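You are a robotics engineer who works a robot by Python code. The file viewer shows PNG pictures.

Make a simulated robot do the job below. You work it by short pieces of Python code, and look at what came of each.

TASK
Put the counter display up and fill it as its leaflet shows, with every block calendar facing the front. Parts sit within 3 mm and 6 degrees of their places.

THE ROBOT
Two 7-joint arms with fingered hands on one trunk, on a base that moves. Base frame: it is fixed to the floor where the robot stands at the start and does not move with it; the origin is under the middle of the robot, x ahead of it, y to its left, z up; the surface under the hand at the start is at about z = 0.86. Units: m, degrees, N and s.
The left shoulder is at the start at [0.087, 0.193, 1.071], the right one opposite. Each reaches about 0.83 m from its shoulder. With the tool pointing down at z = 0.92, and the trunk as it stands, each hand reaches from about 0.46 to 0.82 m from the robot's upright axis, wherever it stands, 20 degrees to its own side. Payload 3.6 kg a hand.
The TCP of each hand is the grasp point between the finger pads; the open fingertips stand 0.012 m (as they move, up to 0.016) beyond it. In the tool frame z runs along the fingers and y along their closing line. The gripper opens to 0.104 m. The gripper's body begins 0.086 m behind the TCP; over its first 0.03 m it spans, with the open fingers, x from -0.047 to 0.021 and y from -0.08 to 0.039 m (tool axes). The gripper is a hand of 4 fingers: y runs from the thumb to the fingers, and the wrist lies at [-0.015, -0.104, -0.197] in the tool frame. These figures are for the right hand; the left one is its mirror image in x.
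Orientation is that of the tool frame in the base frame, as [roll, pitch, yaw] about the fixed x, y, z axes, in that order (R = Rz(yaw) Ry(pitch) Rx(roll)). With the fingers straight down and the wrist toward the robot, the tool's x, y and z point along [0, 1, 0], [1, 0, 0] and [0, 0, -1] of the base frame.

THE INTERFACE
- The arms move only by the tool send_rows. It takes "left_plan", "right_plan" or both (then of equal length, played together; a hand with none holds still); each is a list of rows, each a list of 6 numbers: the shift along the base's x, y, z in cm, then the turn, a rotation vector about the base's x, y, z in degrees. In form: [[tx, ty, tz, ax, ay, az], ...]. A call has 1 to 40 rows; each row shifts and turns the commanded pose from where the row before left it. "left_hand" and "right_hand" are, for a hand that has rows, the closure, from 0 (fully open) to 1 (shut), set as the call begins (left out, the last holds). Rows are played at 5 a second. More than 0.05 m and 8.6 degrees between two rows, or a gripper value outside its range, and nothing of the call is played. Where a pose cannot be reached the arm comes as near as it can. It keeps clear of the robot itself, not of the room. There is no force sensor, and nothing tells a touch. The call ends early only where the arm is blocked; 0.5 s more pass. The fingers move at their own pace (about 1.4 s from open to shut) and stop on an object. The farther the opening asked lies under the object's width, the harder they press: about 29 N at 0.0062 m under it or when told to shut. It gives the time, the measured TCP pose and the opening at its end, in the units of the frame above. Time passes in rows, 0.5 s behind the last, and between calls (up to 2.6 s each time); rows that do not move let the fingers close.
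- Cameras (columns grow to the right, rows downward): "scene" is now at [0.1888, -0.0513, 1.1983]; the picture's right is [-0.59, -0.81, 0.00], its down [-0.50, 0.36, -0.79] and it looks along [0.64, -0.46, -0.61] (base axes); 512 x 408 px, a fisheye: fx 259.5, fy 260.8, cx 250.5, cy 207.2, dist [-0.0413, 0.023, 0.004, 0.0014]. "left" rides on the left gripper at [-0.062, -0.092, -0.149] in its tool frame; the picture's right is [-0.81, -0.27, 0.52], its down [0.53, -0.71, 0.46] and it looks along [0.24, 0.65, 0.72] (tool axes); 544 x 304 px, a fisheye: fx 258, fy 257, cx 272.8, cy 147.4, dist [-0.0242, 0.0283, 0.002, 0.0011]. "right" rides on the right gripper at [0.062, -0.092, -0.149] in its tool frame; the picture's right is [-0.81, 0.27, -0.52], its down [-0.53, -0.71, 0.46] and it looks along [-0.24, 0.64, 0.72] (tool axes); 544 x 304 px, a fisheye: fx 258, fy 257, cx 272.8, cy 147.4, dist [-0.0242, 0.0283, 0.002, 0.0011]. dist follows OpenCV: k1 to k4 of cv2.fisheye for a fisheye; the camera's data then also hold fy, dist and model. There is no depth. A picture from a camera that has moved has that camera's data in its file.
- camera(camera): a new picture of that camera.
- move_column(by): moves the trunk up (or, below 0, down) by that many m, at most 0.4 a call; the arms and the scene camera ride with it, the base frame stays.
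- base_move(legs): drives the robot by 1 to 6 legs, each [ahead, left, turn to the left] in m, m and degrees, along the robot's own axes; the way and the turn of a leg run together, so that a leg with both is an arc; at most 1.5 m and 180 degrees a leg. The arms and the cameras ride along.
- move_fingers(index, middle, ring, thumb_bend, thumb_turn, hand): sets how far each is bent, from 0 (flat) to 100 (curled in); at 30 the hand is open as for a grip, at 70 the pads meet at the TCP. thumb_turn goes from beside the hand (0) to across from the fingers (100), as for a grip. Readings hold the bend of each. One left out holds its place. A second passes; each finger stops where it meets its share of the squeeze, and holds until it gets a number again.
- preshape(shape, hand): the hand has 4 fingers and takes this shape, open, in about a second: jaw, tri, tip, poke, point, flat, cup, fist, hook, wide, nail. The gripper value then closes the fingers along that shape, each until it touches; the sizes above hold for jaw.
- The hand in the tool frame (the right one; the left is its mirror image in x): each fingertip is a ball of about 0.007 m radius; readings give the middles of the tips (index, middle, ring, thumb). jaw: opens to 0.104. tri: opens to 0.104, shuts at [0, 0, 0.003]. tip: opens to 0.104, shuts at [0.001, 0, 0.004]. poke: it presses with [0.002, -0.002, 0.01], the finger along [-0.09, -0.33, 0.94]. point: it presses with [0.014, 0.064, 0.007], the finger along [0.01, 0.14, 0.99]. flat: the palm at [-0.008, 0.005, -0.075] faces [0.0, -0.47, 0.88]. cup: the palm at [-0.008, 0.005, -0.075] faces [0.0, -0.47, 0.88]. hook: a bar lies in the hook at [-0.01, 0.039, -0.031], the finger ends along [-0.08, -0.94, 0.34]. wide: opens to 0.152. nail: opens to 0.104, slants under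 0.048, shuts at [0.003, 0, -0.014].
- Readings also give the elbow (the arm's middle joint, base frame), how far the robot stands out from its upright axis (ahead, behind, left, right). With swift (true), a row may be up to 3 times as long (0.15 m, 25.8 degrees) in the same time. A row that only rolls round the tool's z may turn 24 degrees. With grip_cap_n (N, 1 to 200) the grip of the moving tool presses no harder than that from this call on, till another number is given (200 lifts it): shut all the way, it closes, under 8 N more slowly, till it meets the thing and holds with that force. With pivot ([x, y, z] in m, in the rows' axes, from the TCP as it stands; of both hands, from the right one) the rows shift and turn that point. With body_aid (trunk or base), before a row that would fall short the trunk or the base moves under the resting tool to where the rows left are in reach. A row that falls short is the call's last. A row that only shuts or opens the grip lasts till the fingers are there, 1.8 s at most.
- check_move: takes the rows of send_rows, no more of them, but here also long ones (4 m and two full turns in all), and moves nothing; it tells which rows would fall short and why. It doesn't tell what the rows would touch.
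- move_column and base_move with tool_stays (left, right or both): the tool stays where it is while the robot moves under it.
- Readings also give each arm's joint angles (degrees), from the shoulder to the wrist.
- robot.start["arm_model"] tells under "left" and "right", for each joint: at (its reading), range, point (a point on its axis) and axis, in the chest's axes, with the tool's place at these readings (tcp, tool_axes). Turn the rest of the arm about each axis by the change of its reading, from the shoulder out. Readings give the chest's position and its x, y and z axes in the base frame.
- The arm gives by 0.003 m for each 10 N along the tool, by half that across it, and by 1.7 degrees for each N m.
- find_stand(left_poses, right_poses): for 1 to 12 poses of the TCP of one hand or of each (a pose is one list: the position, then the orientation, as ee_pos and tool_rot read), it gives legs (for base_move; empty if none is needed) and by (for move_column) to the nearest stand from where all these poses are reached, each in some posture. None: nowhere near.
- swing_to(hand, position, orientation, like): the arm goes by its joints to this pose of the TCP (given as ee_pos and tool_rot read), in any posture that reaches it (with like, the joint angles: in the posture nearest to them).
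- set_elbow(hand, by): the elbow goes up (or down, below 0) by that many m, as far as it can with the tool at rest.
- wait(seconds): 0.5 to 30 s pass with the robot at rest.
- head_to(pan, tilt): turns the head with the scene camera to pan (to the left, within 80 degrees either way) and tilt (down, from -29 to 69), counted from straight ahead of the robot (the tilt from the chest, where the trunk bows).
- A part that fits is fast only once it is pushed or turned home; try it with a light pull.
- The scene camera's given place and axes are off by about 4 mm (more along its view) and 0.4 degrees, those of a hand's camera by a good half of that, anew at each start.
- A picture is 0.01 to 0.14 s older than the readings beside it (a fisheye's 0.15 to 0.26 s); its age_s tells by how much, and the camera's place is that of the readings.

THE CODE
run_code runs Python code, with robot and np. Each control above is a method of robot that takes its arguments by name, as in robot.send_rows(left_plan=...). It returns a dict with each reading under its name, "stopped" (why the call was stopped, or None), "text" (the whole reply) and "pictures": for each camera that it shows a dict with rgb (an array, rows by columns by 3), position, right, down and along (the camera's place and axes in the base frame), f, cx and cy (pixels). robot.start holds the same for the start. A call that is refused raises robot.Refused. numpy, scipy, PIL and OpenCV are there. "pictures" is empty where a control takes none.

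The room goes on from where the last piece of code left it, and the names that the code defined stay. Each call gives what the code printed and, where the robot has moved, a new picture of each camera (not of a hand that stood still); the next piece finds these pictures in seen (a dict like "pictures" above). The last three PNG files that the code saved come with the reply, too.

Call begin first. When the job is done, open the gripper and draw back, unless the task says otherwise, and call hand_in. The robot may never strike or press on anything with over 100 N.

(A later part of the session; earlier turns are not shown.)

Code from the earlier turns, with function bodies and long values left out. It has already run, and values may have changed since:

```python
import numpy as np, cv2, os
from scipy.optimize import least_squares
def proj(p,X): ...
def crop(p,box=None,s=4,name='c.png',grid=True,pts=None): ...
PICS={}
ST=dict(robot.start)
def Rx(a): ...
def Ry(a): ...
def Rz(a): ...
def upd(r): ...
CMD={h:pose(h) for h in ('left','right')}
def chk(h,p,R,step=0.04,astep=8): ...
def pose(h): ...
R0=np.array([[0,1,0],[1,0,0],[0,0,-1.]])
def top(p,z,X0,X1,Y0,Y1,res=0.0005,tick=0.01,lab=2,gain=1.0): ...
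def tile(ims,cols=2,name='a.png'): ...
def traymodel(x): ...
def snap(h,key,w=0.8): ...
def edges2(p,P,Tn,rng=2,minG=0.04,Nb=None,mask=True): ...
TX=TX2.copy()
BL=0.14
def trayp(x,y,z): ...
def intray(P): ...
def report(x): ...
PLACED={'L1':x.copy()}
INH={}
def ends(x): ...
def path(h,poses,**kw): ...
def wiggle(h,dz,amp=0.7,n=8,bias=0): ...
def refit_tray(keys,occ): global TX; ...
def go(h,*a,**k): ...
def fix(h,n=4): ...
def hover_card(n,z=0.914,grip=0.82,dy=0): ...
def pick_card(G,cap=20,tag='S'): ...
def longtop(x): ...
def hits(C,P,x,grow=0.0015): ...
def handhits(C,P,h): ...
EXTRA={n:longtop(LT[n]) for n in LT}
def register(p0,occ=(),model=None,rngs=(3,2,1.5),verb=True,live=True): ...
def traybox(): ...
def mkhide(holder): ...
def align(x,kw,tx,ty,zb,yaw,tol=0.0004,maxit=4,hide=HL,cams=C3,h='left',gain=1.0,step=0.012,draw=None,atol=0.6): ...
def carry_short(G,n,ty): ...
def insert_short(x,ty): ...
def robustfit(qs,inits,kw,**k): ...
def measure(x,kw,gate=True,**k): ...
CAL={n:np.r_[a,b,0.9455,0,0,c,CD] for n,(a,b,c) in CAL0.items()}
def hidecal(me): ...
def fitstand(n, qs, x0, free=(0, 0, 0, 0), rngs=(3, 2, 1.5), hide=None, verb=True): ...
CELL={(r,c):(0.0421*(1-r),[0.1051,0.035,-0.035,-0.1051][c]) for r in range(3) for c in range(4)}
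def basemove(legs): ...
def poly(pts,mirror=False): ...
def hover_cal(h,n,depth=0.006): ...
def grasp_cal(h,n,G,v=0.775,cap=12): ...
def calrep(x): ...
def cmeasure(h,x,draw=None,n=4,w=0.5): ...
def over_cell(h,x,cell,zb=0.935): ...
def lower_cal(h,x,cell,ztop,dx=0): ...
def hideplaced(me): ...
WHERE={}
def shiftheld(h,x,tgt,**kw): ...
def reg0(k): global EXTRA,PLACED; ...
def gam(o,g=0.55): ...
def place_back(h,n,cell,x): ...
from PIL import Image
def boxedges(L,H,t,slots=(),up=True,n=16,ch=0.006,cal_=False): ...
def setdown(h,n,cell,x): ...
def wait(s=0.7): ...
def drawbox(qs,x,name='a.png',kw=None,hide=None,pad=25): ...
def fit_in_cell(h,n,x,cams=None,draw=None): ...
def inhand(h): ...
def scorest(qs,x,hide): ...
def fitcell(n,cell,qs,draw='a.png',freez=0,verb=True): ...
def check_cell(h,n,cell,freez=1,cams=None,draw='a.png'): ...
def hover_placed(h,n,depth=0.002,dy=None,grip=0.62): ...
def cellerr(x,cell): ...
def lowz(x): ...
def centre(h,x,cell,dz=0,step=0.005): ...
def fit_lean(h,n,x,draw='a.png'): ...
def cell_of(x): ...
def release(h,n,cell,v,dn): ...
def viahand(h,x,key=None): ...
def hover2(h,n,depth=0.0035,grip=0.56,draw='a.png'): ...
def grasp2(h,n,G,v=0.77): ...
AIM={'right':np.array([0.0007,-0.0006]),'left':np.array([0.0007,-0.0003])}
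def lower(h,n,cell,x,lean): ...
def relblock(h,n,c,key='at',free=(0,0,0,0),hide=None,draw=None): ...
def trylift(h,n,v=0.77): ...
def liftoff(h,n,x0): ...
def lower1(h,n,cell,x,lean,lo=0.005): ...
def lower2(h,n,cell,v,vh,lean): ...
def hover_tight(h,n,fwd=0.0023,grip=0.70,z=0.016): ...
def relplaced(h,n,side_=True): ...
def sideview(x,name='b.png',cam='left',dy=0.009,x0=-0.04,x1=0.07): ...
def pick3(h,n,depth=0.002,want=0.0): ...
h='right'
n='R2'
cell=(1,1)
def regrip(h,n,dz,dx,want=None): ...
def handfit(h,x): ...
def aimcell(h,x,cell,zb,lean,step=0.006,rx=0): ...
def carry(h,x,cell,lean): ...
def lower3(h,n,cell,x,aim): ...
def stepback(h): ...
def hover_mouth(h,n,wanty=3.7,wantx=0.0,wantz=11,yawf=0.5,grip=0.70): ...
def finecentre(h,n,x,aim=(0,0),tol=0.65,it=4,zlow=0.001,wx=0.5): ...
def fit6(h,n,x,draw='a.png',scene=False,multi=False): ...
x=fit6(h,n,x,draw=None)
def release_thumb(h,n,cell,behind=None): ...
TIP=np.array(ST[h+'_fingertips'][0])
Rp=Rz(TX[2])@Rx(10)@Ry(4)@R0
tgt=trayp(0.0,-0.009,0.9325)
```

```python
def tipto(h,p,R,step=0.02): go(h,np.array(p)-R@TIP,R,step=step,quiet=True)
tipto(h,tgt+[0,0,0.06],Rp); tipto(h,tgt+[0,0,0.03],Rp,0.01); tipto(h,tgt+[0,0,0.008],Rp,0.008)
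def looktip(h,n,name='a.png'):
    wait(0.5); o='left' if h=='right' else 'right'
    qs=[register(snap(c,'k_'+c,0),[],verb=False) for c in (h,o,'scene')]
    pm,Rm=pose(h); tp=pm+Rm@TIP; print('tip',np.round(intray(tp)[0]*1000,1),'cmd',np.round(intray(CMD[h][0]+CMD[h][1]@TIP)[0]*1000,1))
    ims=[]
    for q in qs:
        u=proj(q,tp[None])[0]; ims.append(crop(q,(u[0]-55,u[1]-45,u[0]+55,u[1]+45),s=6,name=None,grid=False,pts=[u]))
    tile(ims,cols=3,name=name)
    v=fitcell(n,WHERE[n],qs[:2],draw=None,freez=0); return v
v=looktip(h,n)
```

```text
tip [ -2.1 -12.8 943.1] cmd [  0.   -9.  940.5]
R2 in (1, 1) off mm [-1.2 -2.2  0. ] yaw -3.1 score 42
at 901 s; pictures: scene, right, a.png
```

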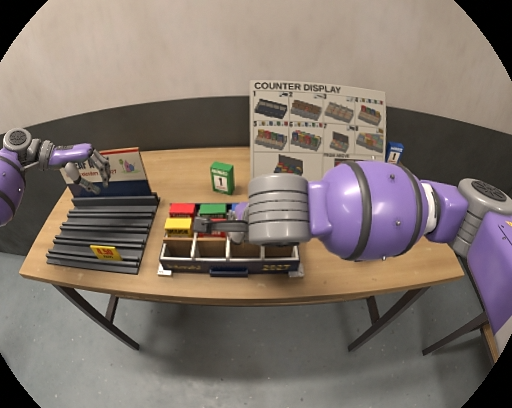

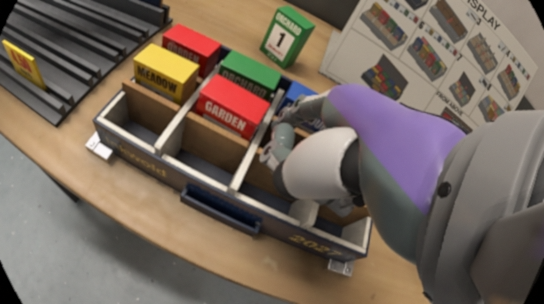

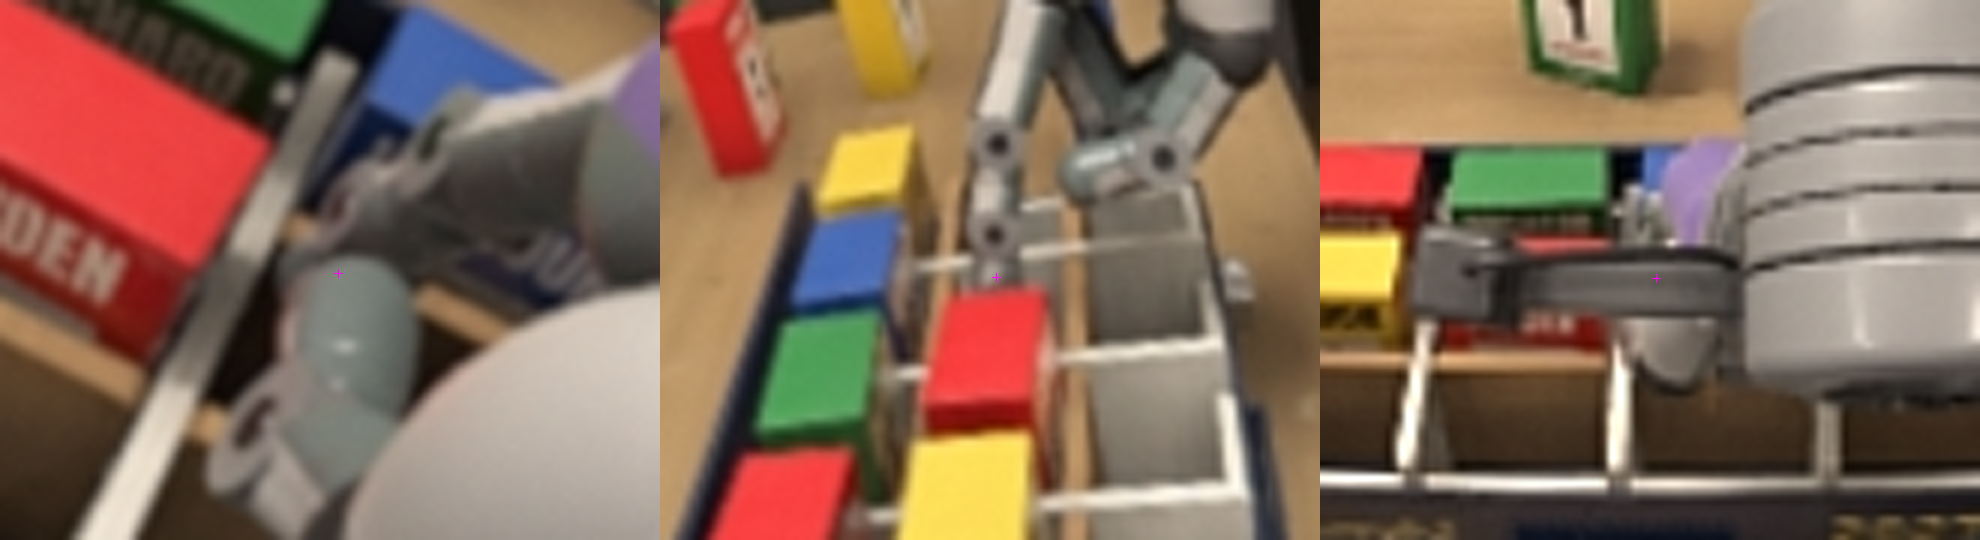

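```python
fix(h,3)
tipto(h,trayp(-0.001,-0.008,0.9335),Rp,0.004); v=looktip(h,n)
for i in range(4):
    go(h,CMD[h][0]+[0.0002,0.0016,0],step=0.001,quiet=True); v1=looktip(h,n)
    if v1[1]-v[1]>0.0004: break
```

```text
fix right [-2.1 -3.   2. ] [ 0.2  -0.2   0.06]
tip [ -0.2  -8.2 933.7] cmd [ -1.   -8.  933.5]
R2 in (1, 1) off mm [-1.2 -2.1  0. ] yaw -3.1 score 42
tip [ -1.   -6.5 932.9] cmd [ -0.8  -6.4 933.5]
R2 in (1, 1) off mm [-1.1 -2.2  0. ] yaw -3.2 score 41
tip [  1.9  -4.8 932.6] cmd [ -0.6  -4.8 933.5]
R2 in (1, 1) off mm [-1.2 -2.2  0. ] yaw -3.2 score 40
tip [  0.2  -4.  932.1] cmd [ -0.3  -3.2 933.5]
R2 in (1, 1) off mm [-1.  -2.2  0. ] yaw -3.2 score 40
tip [ -0.9  -3.3 932.9] cmd [ -0.1  -1.6 933.5]
R2 in (1, 1) off mm [-1.2 -1.9  0. ] yaw -3.0 score 41
at 907 s; pictures: scene, right, a.png
```

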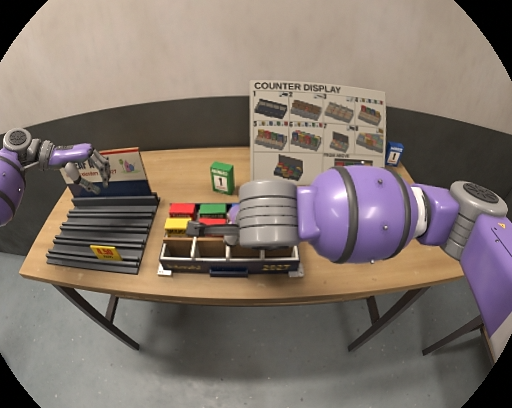

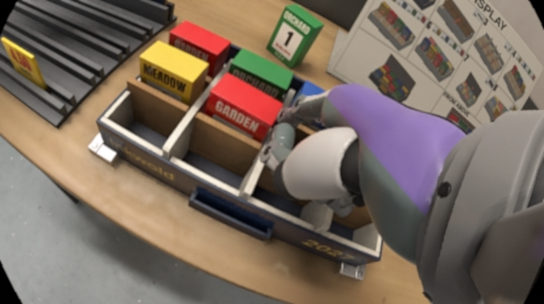

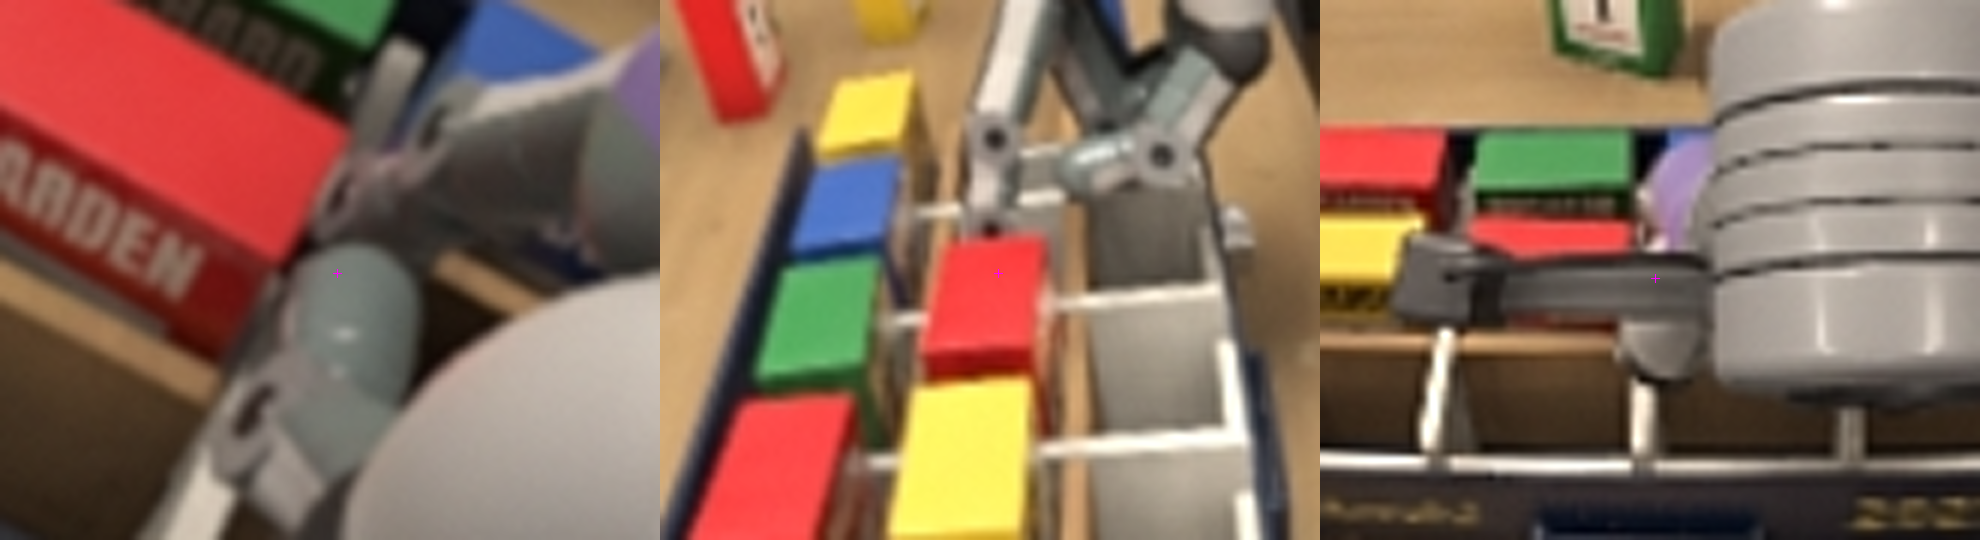

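```python
for i in range(2):
    go(h,CMD[h][0]+[0.0009,0.0011,0],step=0.0005,quiet=True); v1=looktip(h,n)
    if intray(v1[:3])[0,1]-CELL[cell][1]>-0.0003: break
go(h,CMD[h][0]+[0,-0.004,0],step=0.001,quiet=True); v1=looktip(h,n)
```

```text
tip [ -0.2  -1.8 934. ] cmd [  0.8  -0.5 933.5]
R2 in (1, 1) off mm [-0.5 -0.8  0. ] yaw -2.2 score 43
tip [  2.1   1.8 932.5] cmd [  1.7   0.6 933.5]
R2 in (1, 1) off mm [0.  1.6 0. ] yaw -0.6 score 41
tip [  2.4  -3.8 932.3] cmd [  1.6  -3.4 933.5]
R2 in (1, 1) off mm [-0.1  1.4  0. ] yaw -0.6 score 39
at 912 s; pictures: scene, a.png
```

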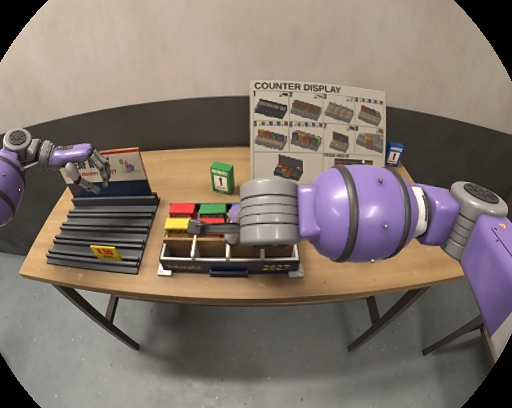

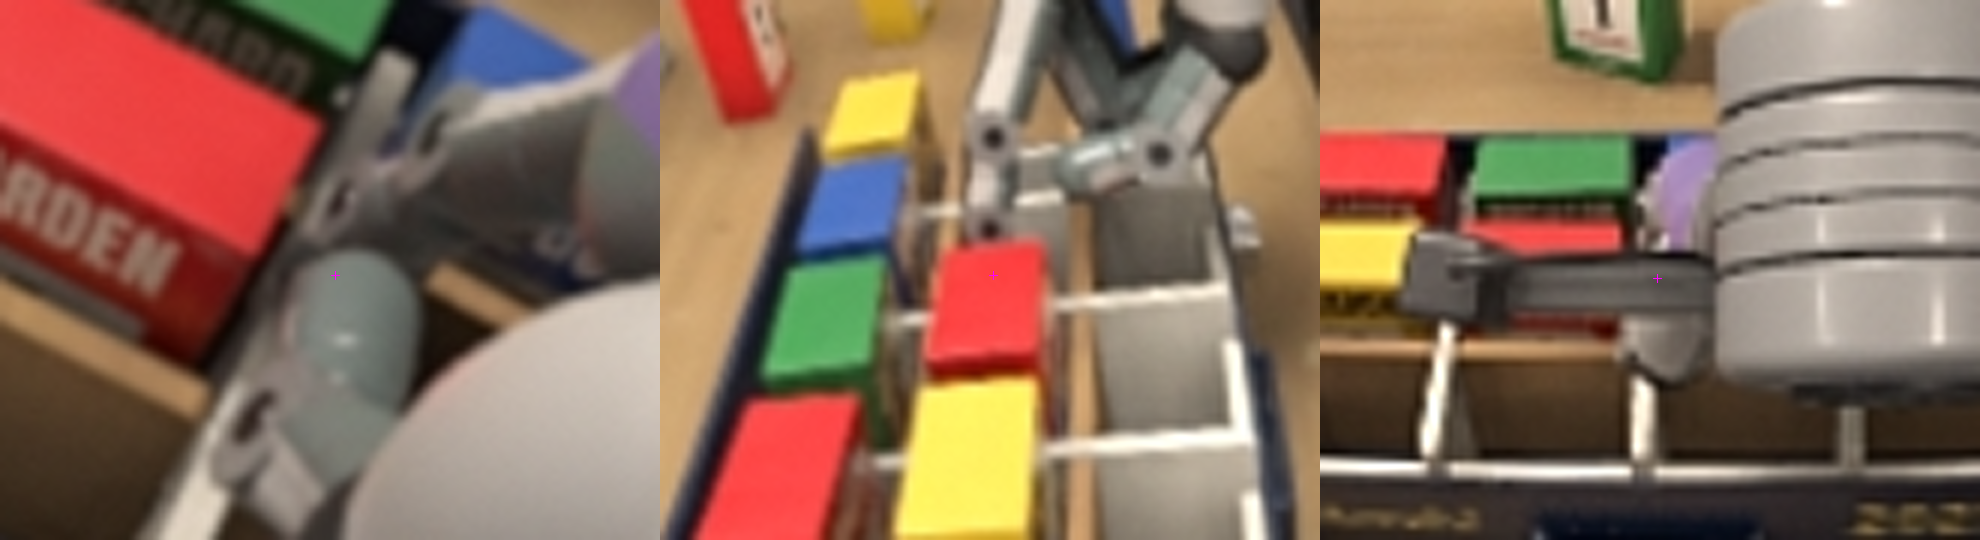

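```python
PLACED[n]=v1
go(h,CMD[h][0]+[0,-0.003,0.035],step=0.008,quiet=True); go(h,CMD[h][0]+[0,0,0.05],quiet=True)
upd(robot.preshape(shape='tri',hand=h)); 
go(h,trayp(0,-0.015,1.02),Rz(TX[2])@R0,grip=0.68,quiet=True); print(ST[h+'_shape'])
v=check_cell(h,'R2',(1,1))
for k in ['G3','B2','G1','B3','R3','Y1']:
    c=CAL[k]; print(k,chk(h,c[:3]+[0,0,0.115],Rz(c[5])@R0)[:200].replace('\n',' | '))
```

```text
tri
R2 in (1, 1) off mm [0.2 1.1 0.2] yaw -1.4 score 46
G3 every row is in reach | right fingertips at the last pose, as now bent (base frame): [[0.24, -0.677, 1.054], [0.229, -0.69, 1.055], [0.197, -0.679, 1.114], [0.207, -0.654, 1.056]]
B2 every row is in reach | right fingertips at the last pose, as now bent (base frame): [[0.198, -0.434, 1.054], [0.187, -0.447, 1.055], [0.155, -0.44, 1.114], [0.162, -0.413, 1.056]]
G1 right hand would fall short: row 6 (row 6: joint 2 at its end (1 is at the shoulder); short by 0.026 m and 3.0 degrees; no clear posture reaches the last pose from here; it does with the base 0.1 m ah
B3 right hand would fall short: row 12, 13, 14, 15, 16, 17 (row 12: the arm is stretched; short by 0.025 m and 0.0 degrees; no clear posture reaches the last pose from here; it does with the base 0.3 m a
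R3 every row is in reach | right fingertips at the last pose, as now bent (base frame): [[0.288, -0.606, 1.053], [0.277, -0.619, 1.054], [0.245, -0.608, 1.113], [0.255, -0.583, 1.055]]
Y1 every row is in reach | right fingertips at the last pose, as now bent (base frame): [[0.175, -0.614, 1.054], [0.162, -0.625, 1.055], [0.132, -0.61, 1.114], [0.145, -0.586, 1.056]]
at 916 s; pictures: scene, right, a.png
```

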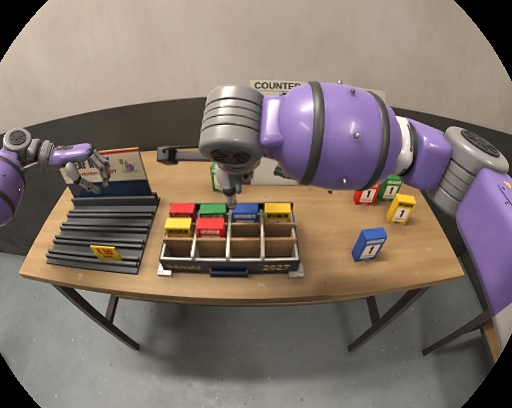

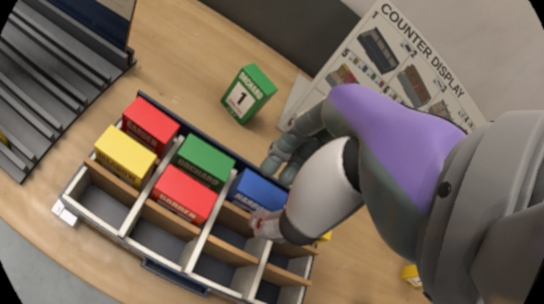

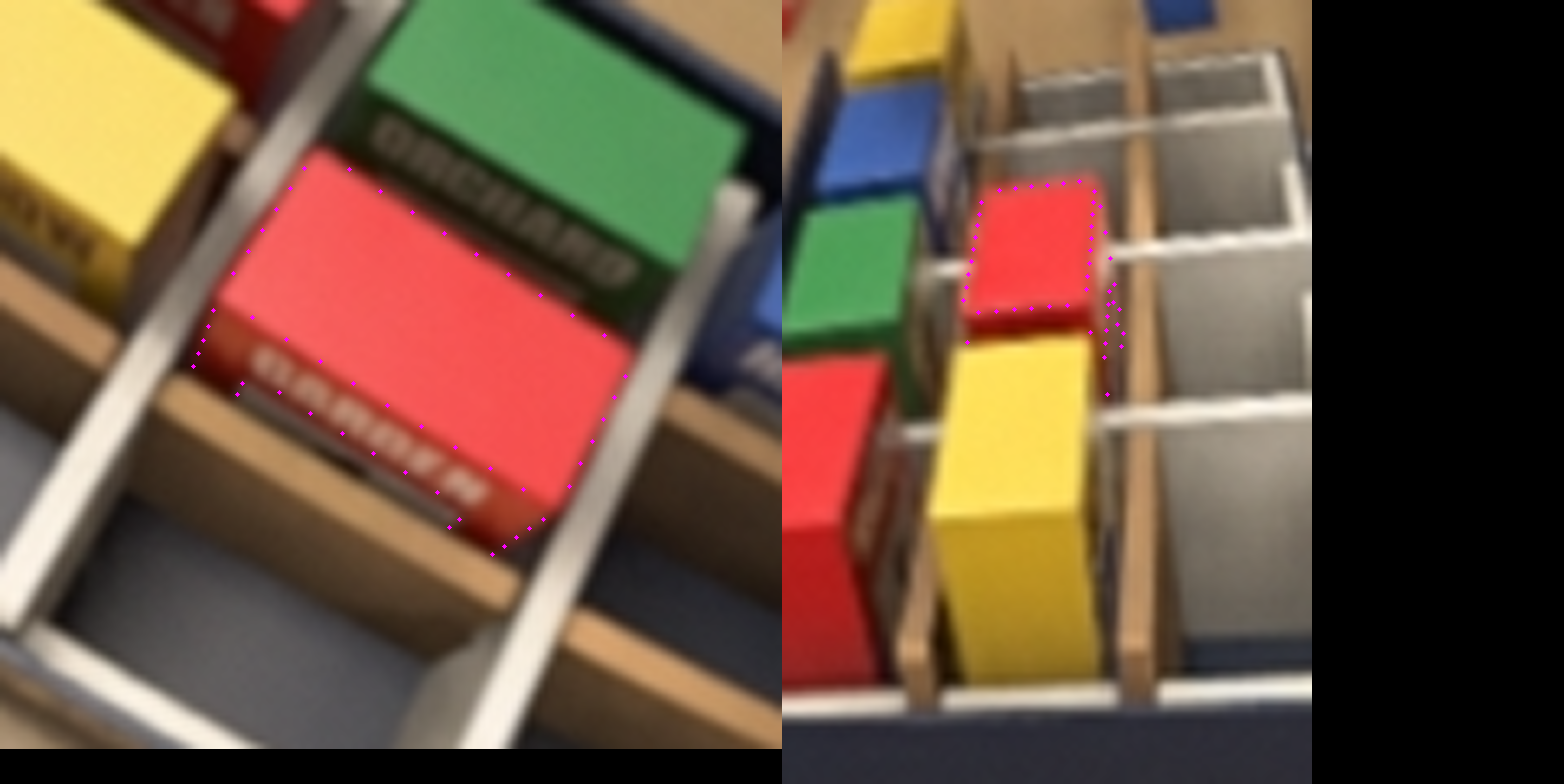

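```python
def pick3(h,n,depth=0.0035,want=-0.0001,wantz=-0.0014):
    G,Rg=hover2(h,n,depth=depth,draw=None)
    go(h,G+[0,0,0.012],step=0.01,quiet=True); go(h,G,step=0.005,quiet=True)
    for i in range(4):
        pt,v=relblock(h,n,CAL[n],draw='b.png'); print('at height',np.round(pt*1000,1))
        e=np.r_[pt[0]-want,0,pt[2]-wantz]
        if abs(e[0])<0.0006 and abs(e[2])<0.0011: break
        go(h,CMD[h][0]+Rg@e*0.65,step=0.001,quiet=True)
    return trylift(h,n)
h='right'; n='G3'; cell=(1,2)
go(h,CMD[h][0]+[0,0,0.02],quiet=True)
x,x0=pick3(h,n)
```

```text
G3 68 res 0.40 [ 627.5 -316.2  943. ] yaw -1.6 [27.6 84.2 27.1]
rel [-2.3  1.9 32.4] shift [-0.2 -2.7  0. ] z err -0.6 dyaw -0.1
at height [ 0.3  0.3 -1.5]
52/0.24 sd [0.5  0.22 0.84] [0.14 0.17 0.22]
score 36 tilt [-0.2 -2.9 -0.2] inhand (array([ 0.2,  1.5, -1.8]), array([ 0.23, -3.11, -0.03])) 0.0249
at 930 s; pictures: scene, right, b.png, a.png
```

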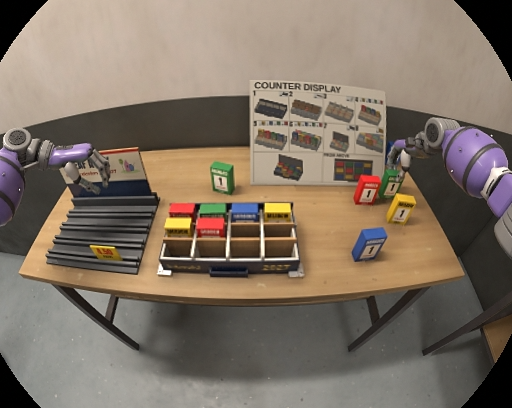

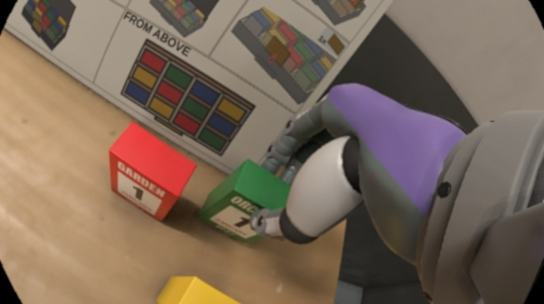

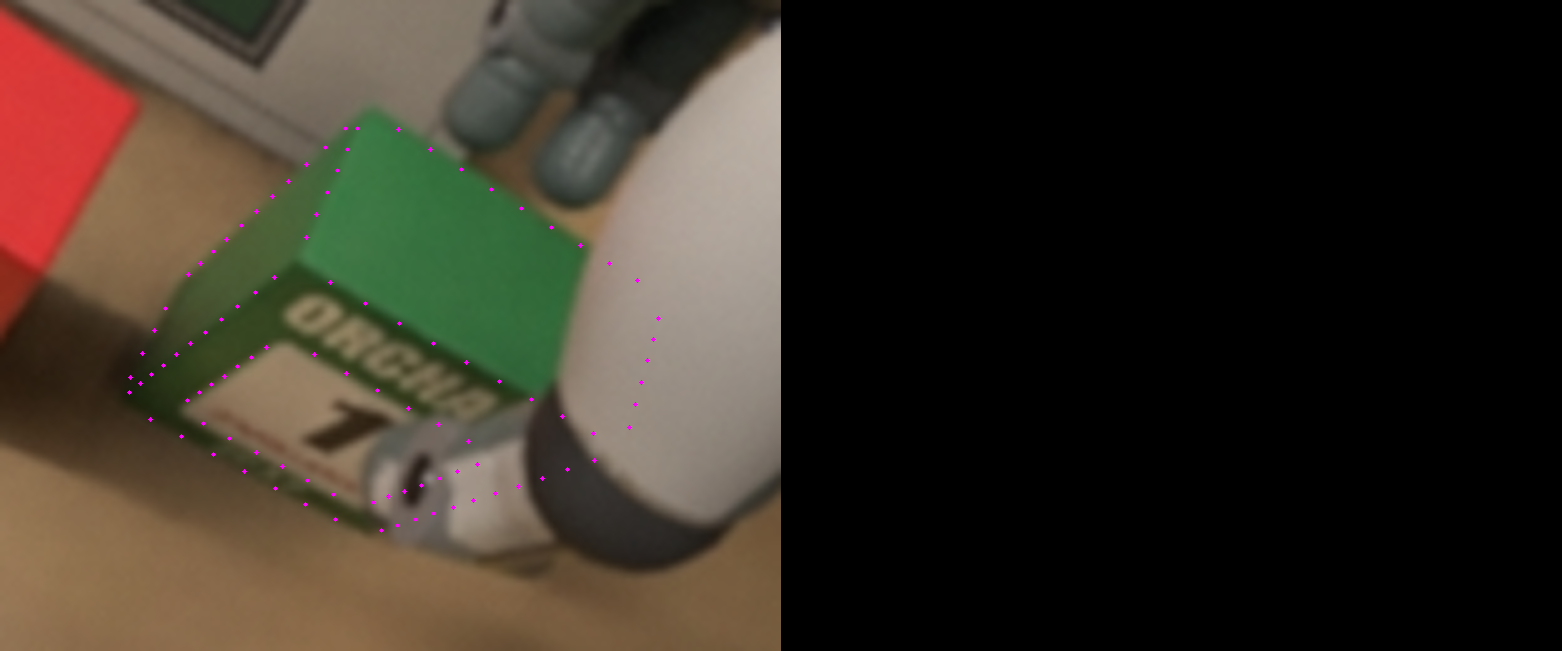

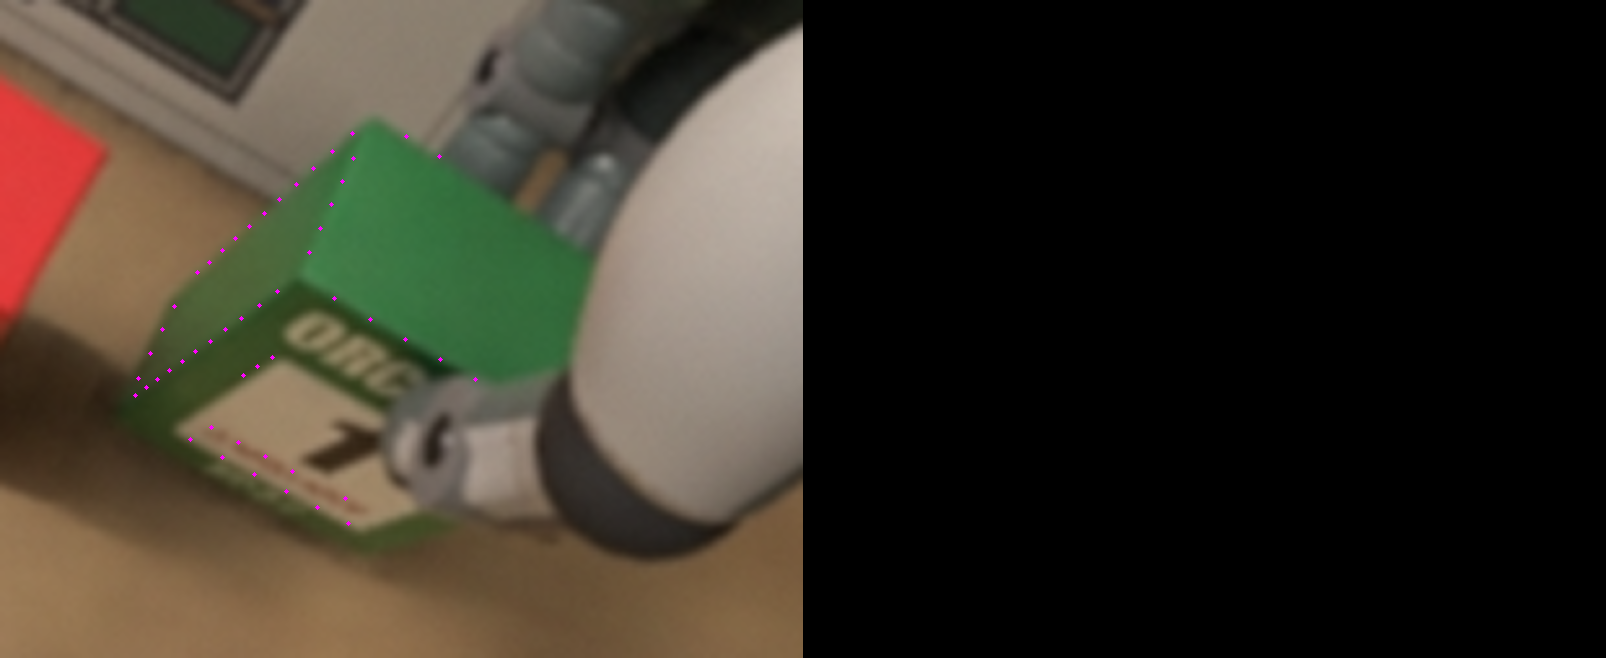

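```python
INH.clear(); AIM['right']=np.array([0.0008,-0.0014])
x=liftoff(h,n,x0); lean=3.0
x=carry(h,x,cell,lean)
```

```text
[r 173 0.26 2.7] [l 182 0.28 2.6] [s 197 0.27 0.5] 61/0.38 68/0.84 46/0.64 sd [0.14 0.08 0.16] [0.11 0.13 0.22]
score 79 bottom [ -1.8 -64.6 968.1] [ -3.6  -9.4 967.1] top [   1.7  -62.9 1052.2] [  -0.1   -7.7 1051.2] ang [-1.09  2.42  1.79] dims [27.6 84.2 27.1]
   (array([0.6, 1.6, 0.6]), array([-1.03,  1.72,  2.04]))
[r 163 0.28 0.3] [l 154 0.26 2.8] [s 187 0.27 0.5] 59/0.30 63/1.13 36/0.26 sd [0.16 0.1  0.19] [0.11 0.12 0.24]
score 70 bottom [  1.1 -63.8 934.9] [  1.5  -8.6 935.4] top [  -4.3  -64.6 1018.9] [  -3.9   -9.4 1019.4] ang [ 0.53 -3.68 -0.42] dims [27.6 84.2 27.1]
   [  1.3  -1.2 935.1] (array([0.5, 1.8, 0.5]), array([-0.44,  1.23,  1.51]))
[r 162 0.27 2.3] [l 153 0.28 2.5] [s 184 0.29 0.5] 63/0.49 58/0.76 37/0.69 sd [0.19 0.1  0.2 ] [0.1  0.15 0.28]
score 66 bottom [  1.5 -64.  927. ] [  1.4  -8.8 926.8] top [  -3.4  -63.7 1011. ] [  -3.4   -8.5 1010.9] ang [-0.18 -3.31  0.06] dims [27.6 84.2 27.1]
   [  1.5  -1.4 926.9] (array([0.5, 1.4, 1.1]), array([-0.64,  1.28,  1.48])) 0.0216
TCP-top [ 0.2 -2.2  0.2]
at 942 s; pictures: scene, right, a.png
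```

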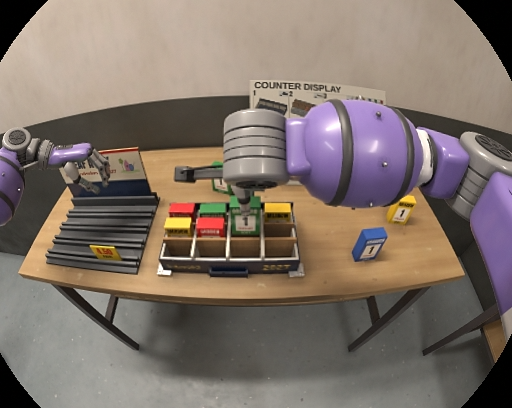

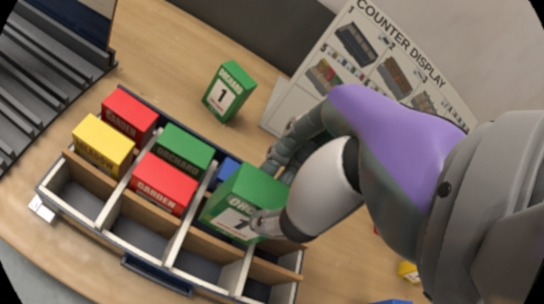

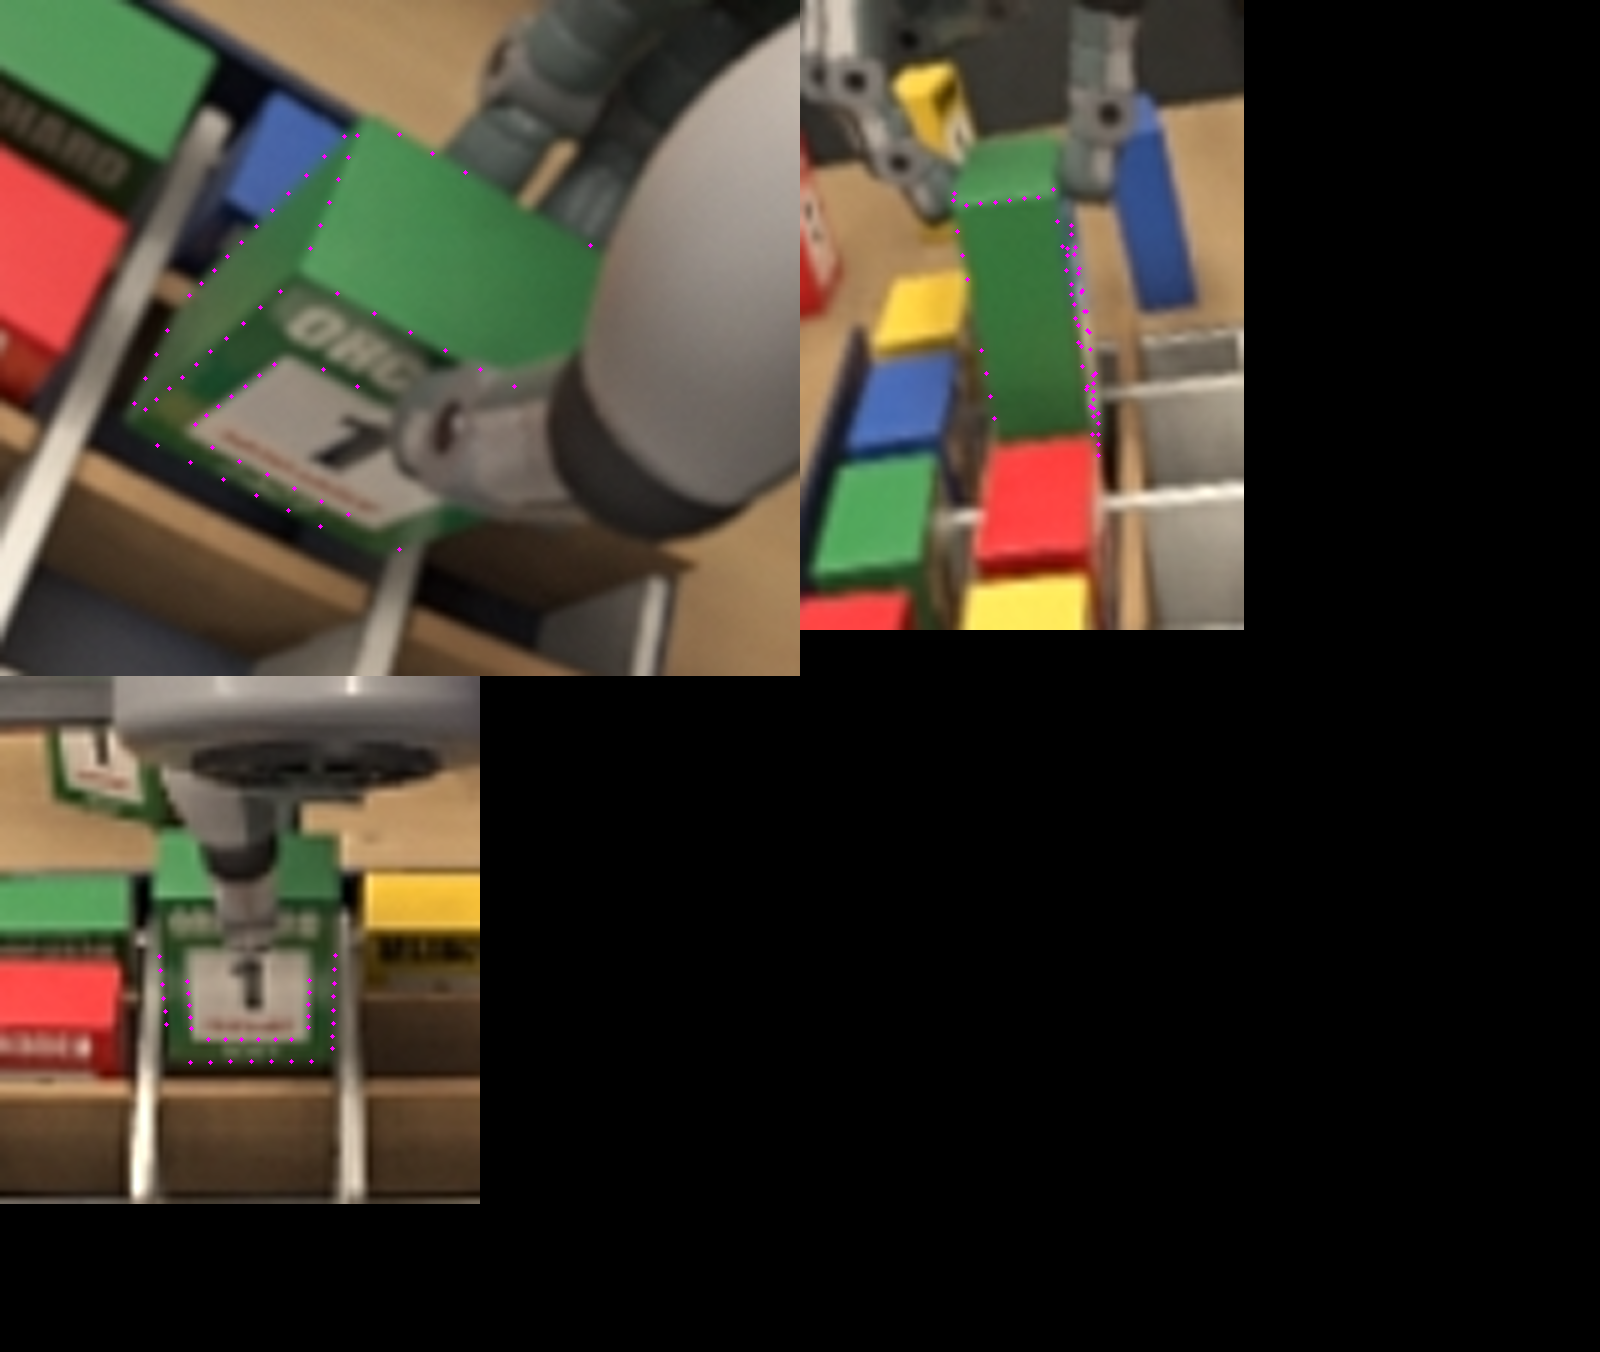

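```python
v,vh=lower1(h,n,cell,x,2.5)
x,lo=lower2(h,n,cell,v,vh,2.5); sideview(x)
```

```text
fixed-tilt foot [ -0.3  -0.8 866.6] low 2.7 | free [ -0.8  -3.1 867.2] [-1.8 -3.2] vs [-0.2 -3.3] yaw 0.1 w 0.0227 sc 25
  via hand: foot [ -0.4  -0.7 868.5] low 4.6 [-0.2 -3.6] yaw 0.1 | TCP z err -2.2
  fixed-tilt foot [  1.9  -2.1 864.1] low 0.2 | free [  0.4  -3.8 865. ] [-1.6 -2.8] vs [-0.2 -3.6] yaw -0.5 w 0.0227 sc 22
  via hand: foot [  1.3  -1.7 866.1] low 2.2 [-0.2 -3.5] yaw 0.1 | TCP z err -1.4
at 947 s; pictures: scene, right, a.png, b.png
```

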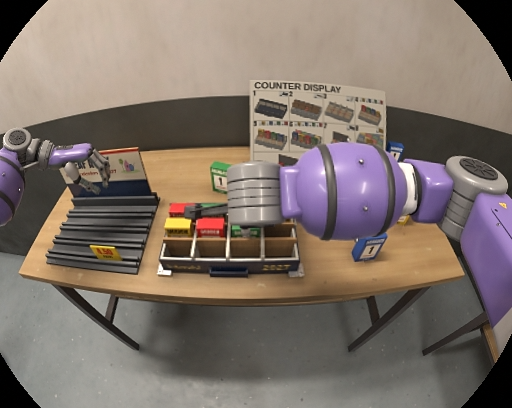

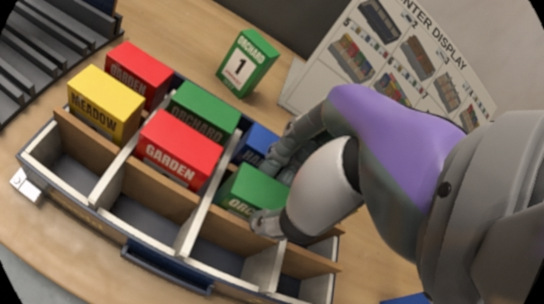

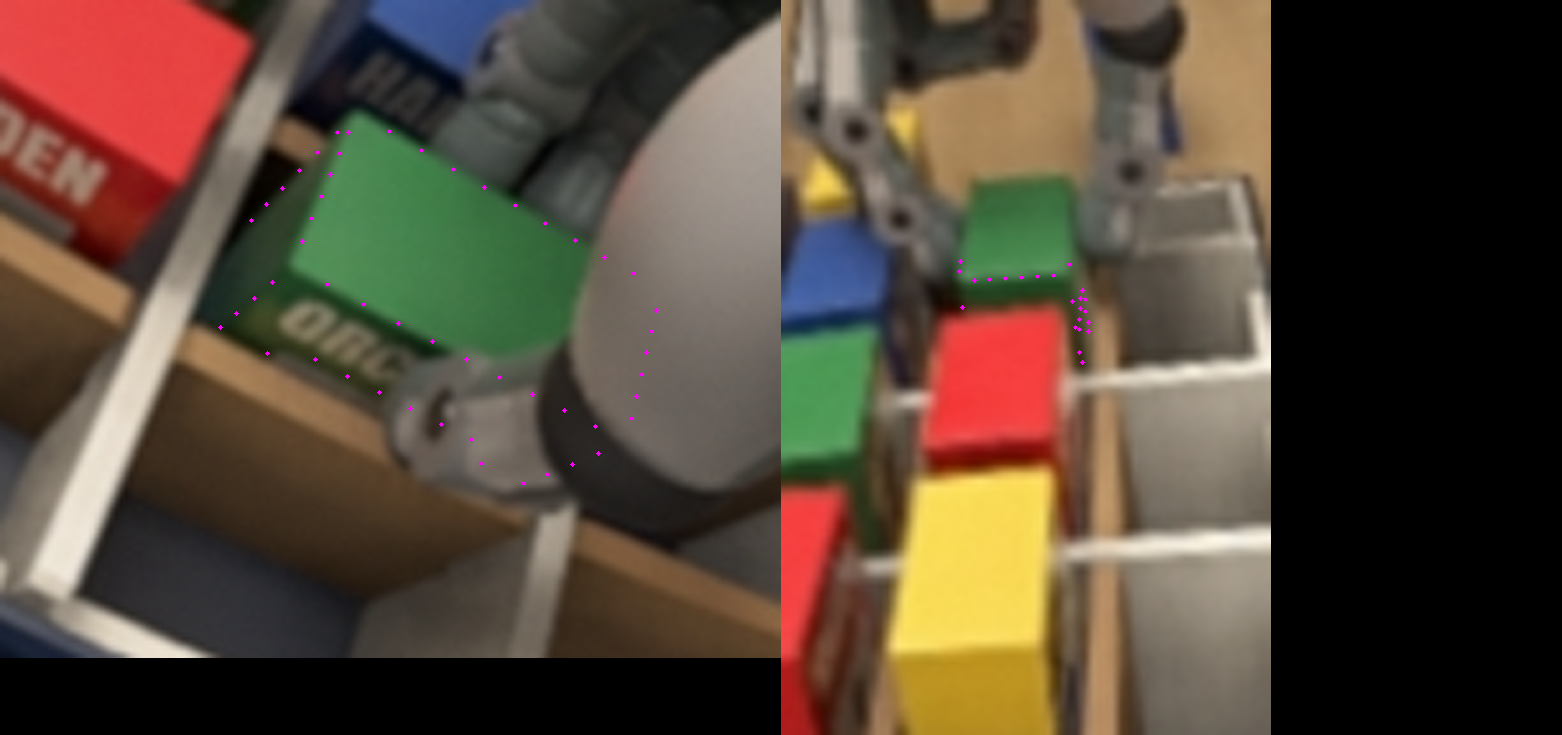

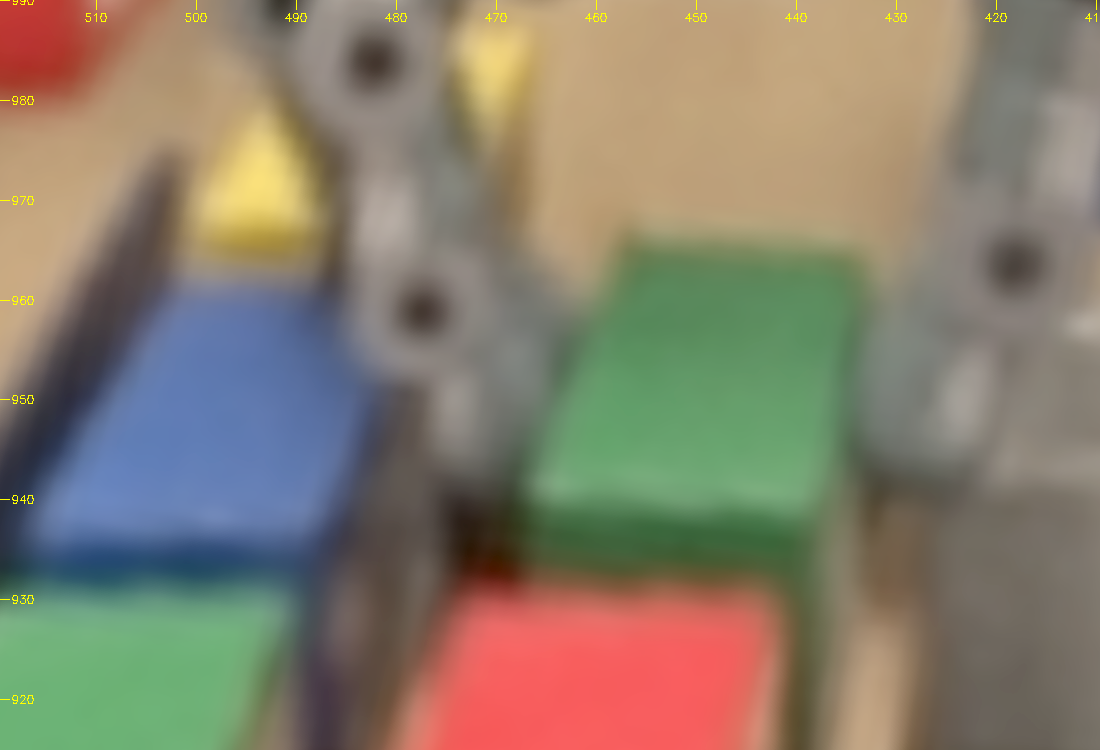

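```python
go(h,CMD[h][0]+[-0.0003,0.0003,-0.0012],step=0.001,quiet=True)
v=release_thumb(h,n,cell)
```

```text
G3 in (1, 2) off mm [ 0.4 -3.8  0.8] yaw -1.6 score 40
B1 in (0, 2) off mm [0.7 1.7 0.4] yaw -1.1 score 43
at 953 s; pictures: scene, right, a.png
```

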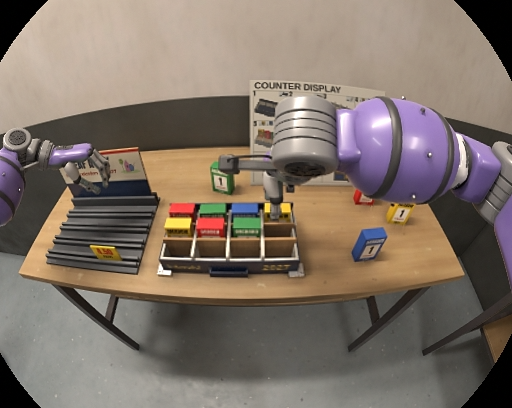

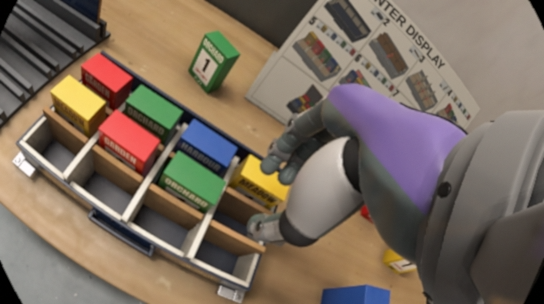

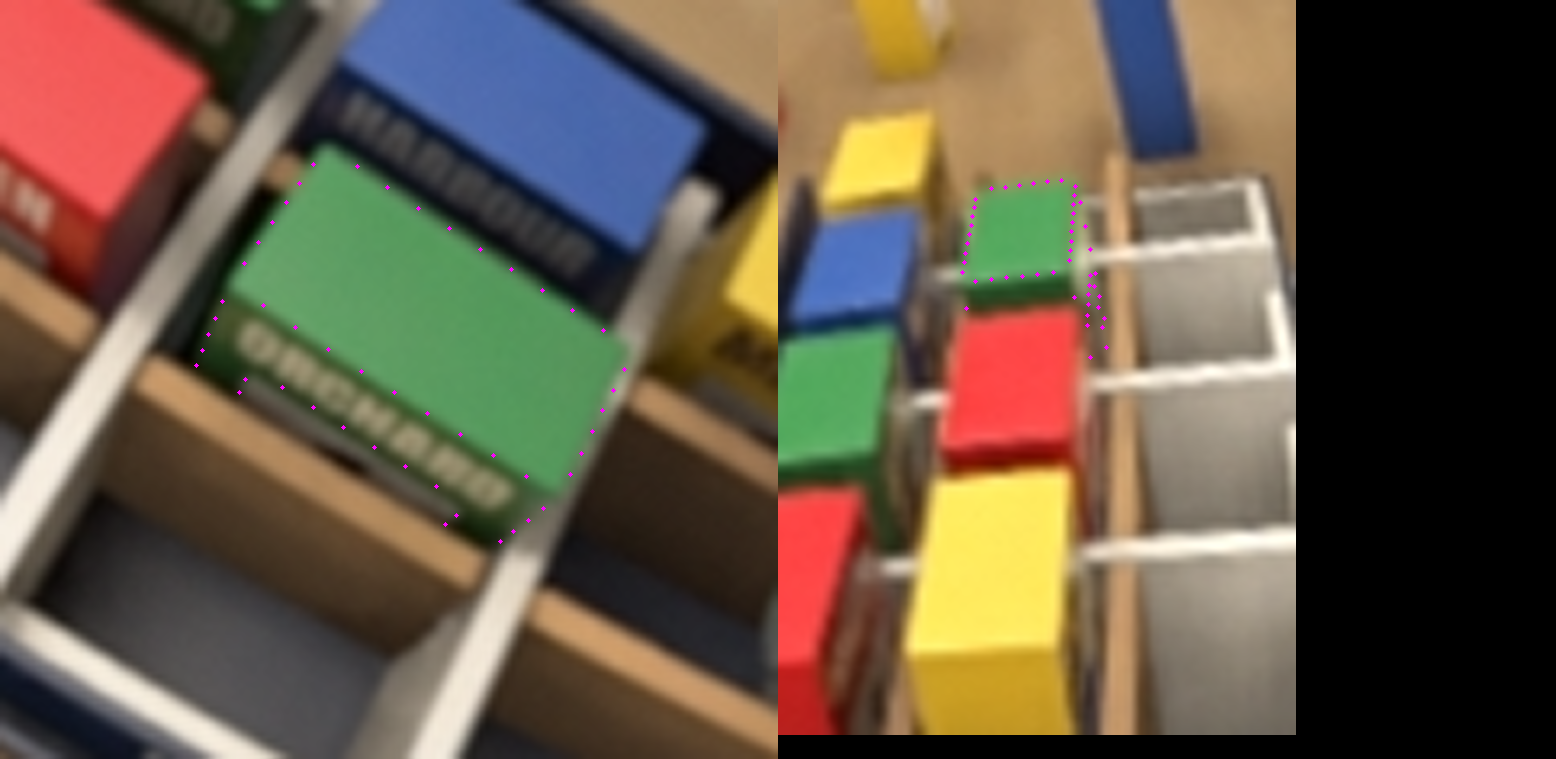

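```python
print(EXTRA.keys())
def resid_parts(q,occ=()):
    C=q['position']
    for nme,m in [('tray',traymodel(TX))]+list(EXTRA.items()):
        P,T,N,F=m; bad=np.zeros(len(P),bool)
        for k,o in PLACED.items():
            if k!=nme: bad|=hits(C,P,o,0.001)
        for hh in ('left','right'):
            if hh!=q['cam']: bad|=handhits(C,P,hh)
        P,T,N,F=[a[~bad] for a in m]
        idx,uv,nn=edges2(q,P,T,2,0.1,N); v=C-P[idx]; v/=np.linalg.norm(v,axis=1)[:,None]; g=np.sum(v*F[idx],1)>0.3; idx,uv,nn=idx[g],uv[g],nn[g]
        if len(idx)==0: continue
        r=np.sum((proj(q,P[idx])-uv)*nn,1)-BL
        # equivalent shift of the part in x,y,z
        J=np.stack([np.sum((proj(q,P[idx]+e*1e-3)-proj(q,P[idx]))*nn,1) for e in np.eye(3)[:2]],1)
        s=least_squares(lambda d: np.r_[(r+J@d)/0.25,d*0.3],np.zeros(2),loss='cauchy')
        print(' ',nme,len(idx),'med %.2f'%np.median(np.abs(r)),'shift',np.round(s.x,2))
for c in ('right','left'):
    q=register(PICS['k_'+c]); print(); resid_parts(q)
q=register(PICS['k_right'])
Image.fromarray(gam(top(q,0.9222,0.37,0.54,-0.02,0.29,res=0.0002),0.7)).save('b.png')
```

```text
dict_keys(['L1', 'L2', 'S1', 'S2', 'S3'])
[r 174 0.35 0.8] 
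  tray 67 med 0.20 shift [0.25 0.01]
  L1 11 med 0.36 shift [0.45 0.  ]
  L2 38 med 0.35 shift [-0.38 -0.  ]
  S1 23 med 0.12 shift [-0.26 -0.05]
  S2 23 med 0.12 shift [-0.28 -0.09]
  S3 12 med 0.28 shift [-0.02  0.32]
[l 162 0.26 2.8] 
  tray 73 med 0.15 shift [0.23 0.02]
  L1 14 med 0.69 shift [0.59 2.88]
  L2 46 med 0.25 shift [-0.38  1.81]
  S1 10 med 0.13 shift [ 0.24 -0.6 ]
  S2 11 med 0.13 shift [ 0.22 -0.78]
  S3 10 med 0.08 shift [-0.03  0.07]
[r 174 0.35 0.8]
at 953 s; pictures: b.png
```

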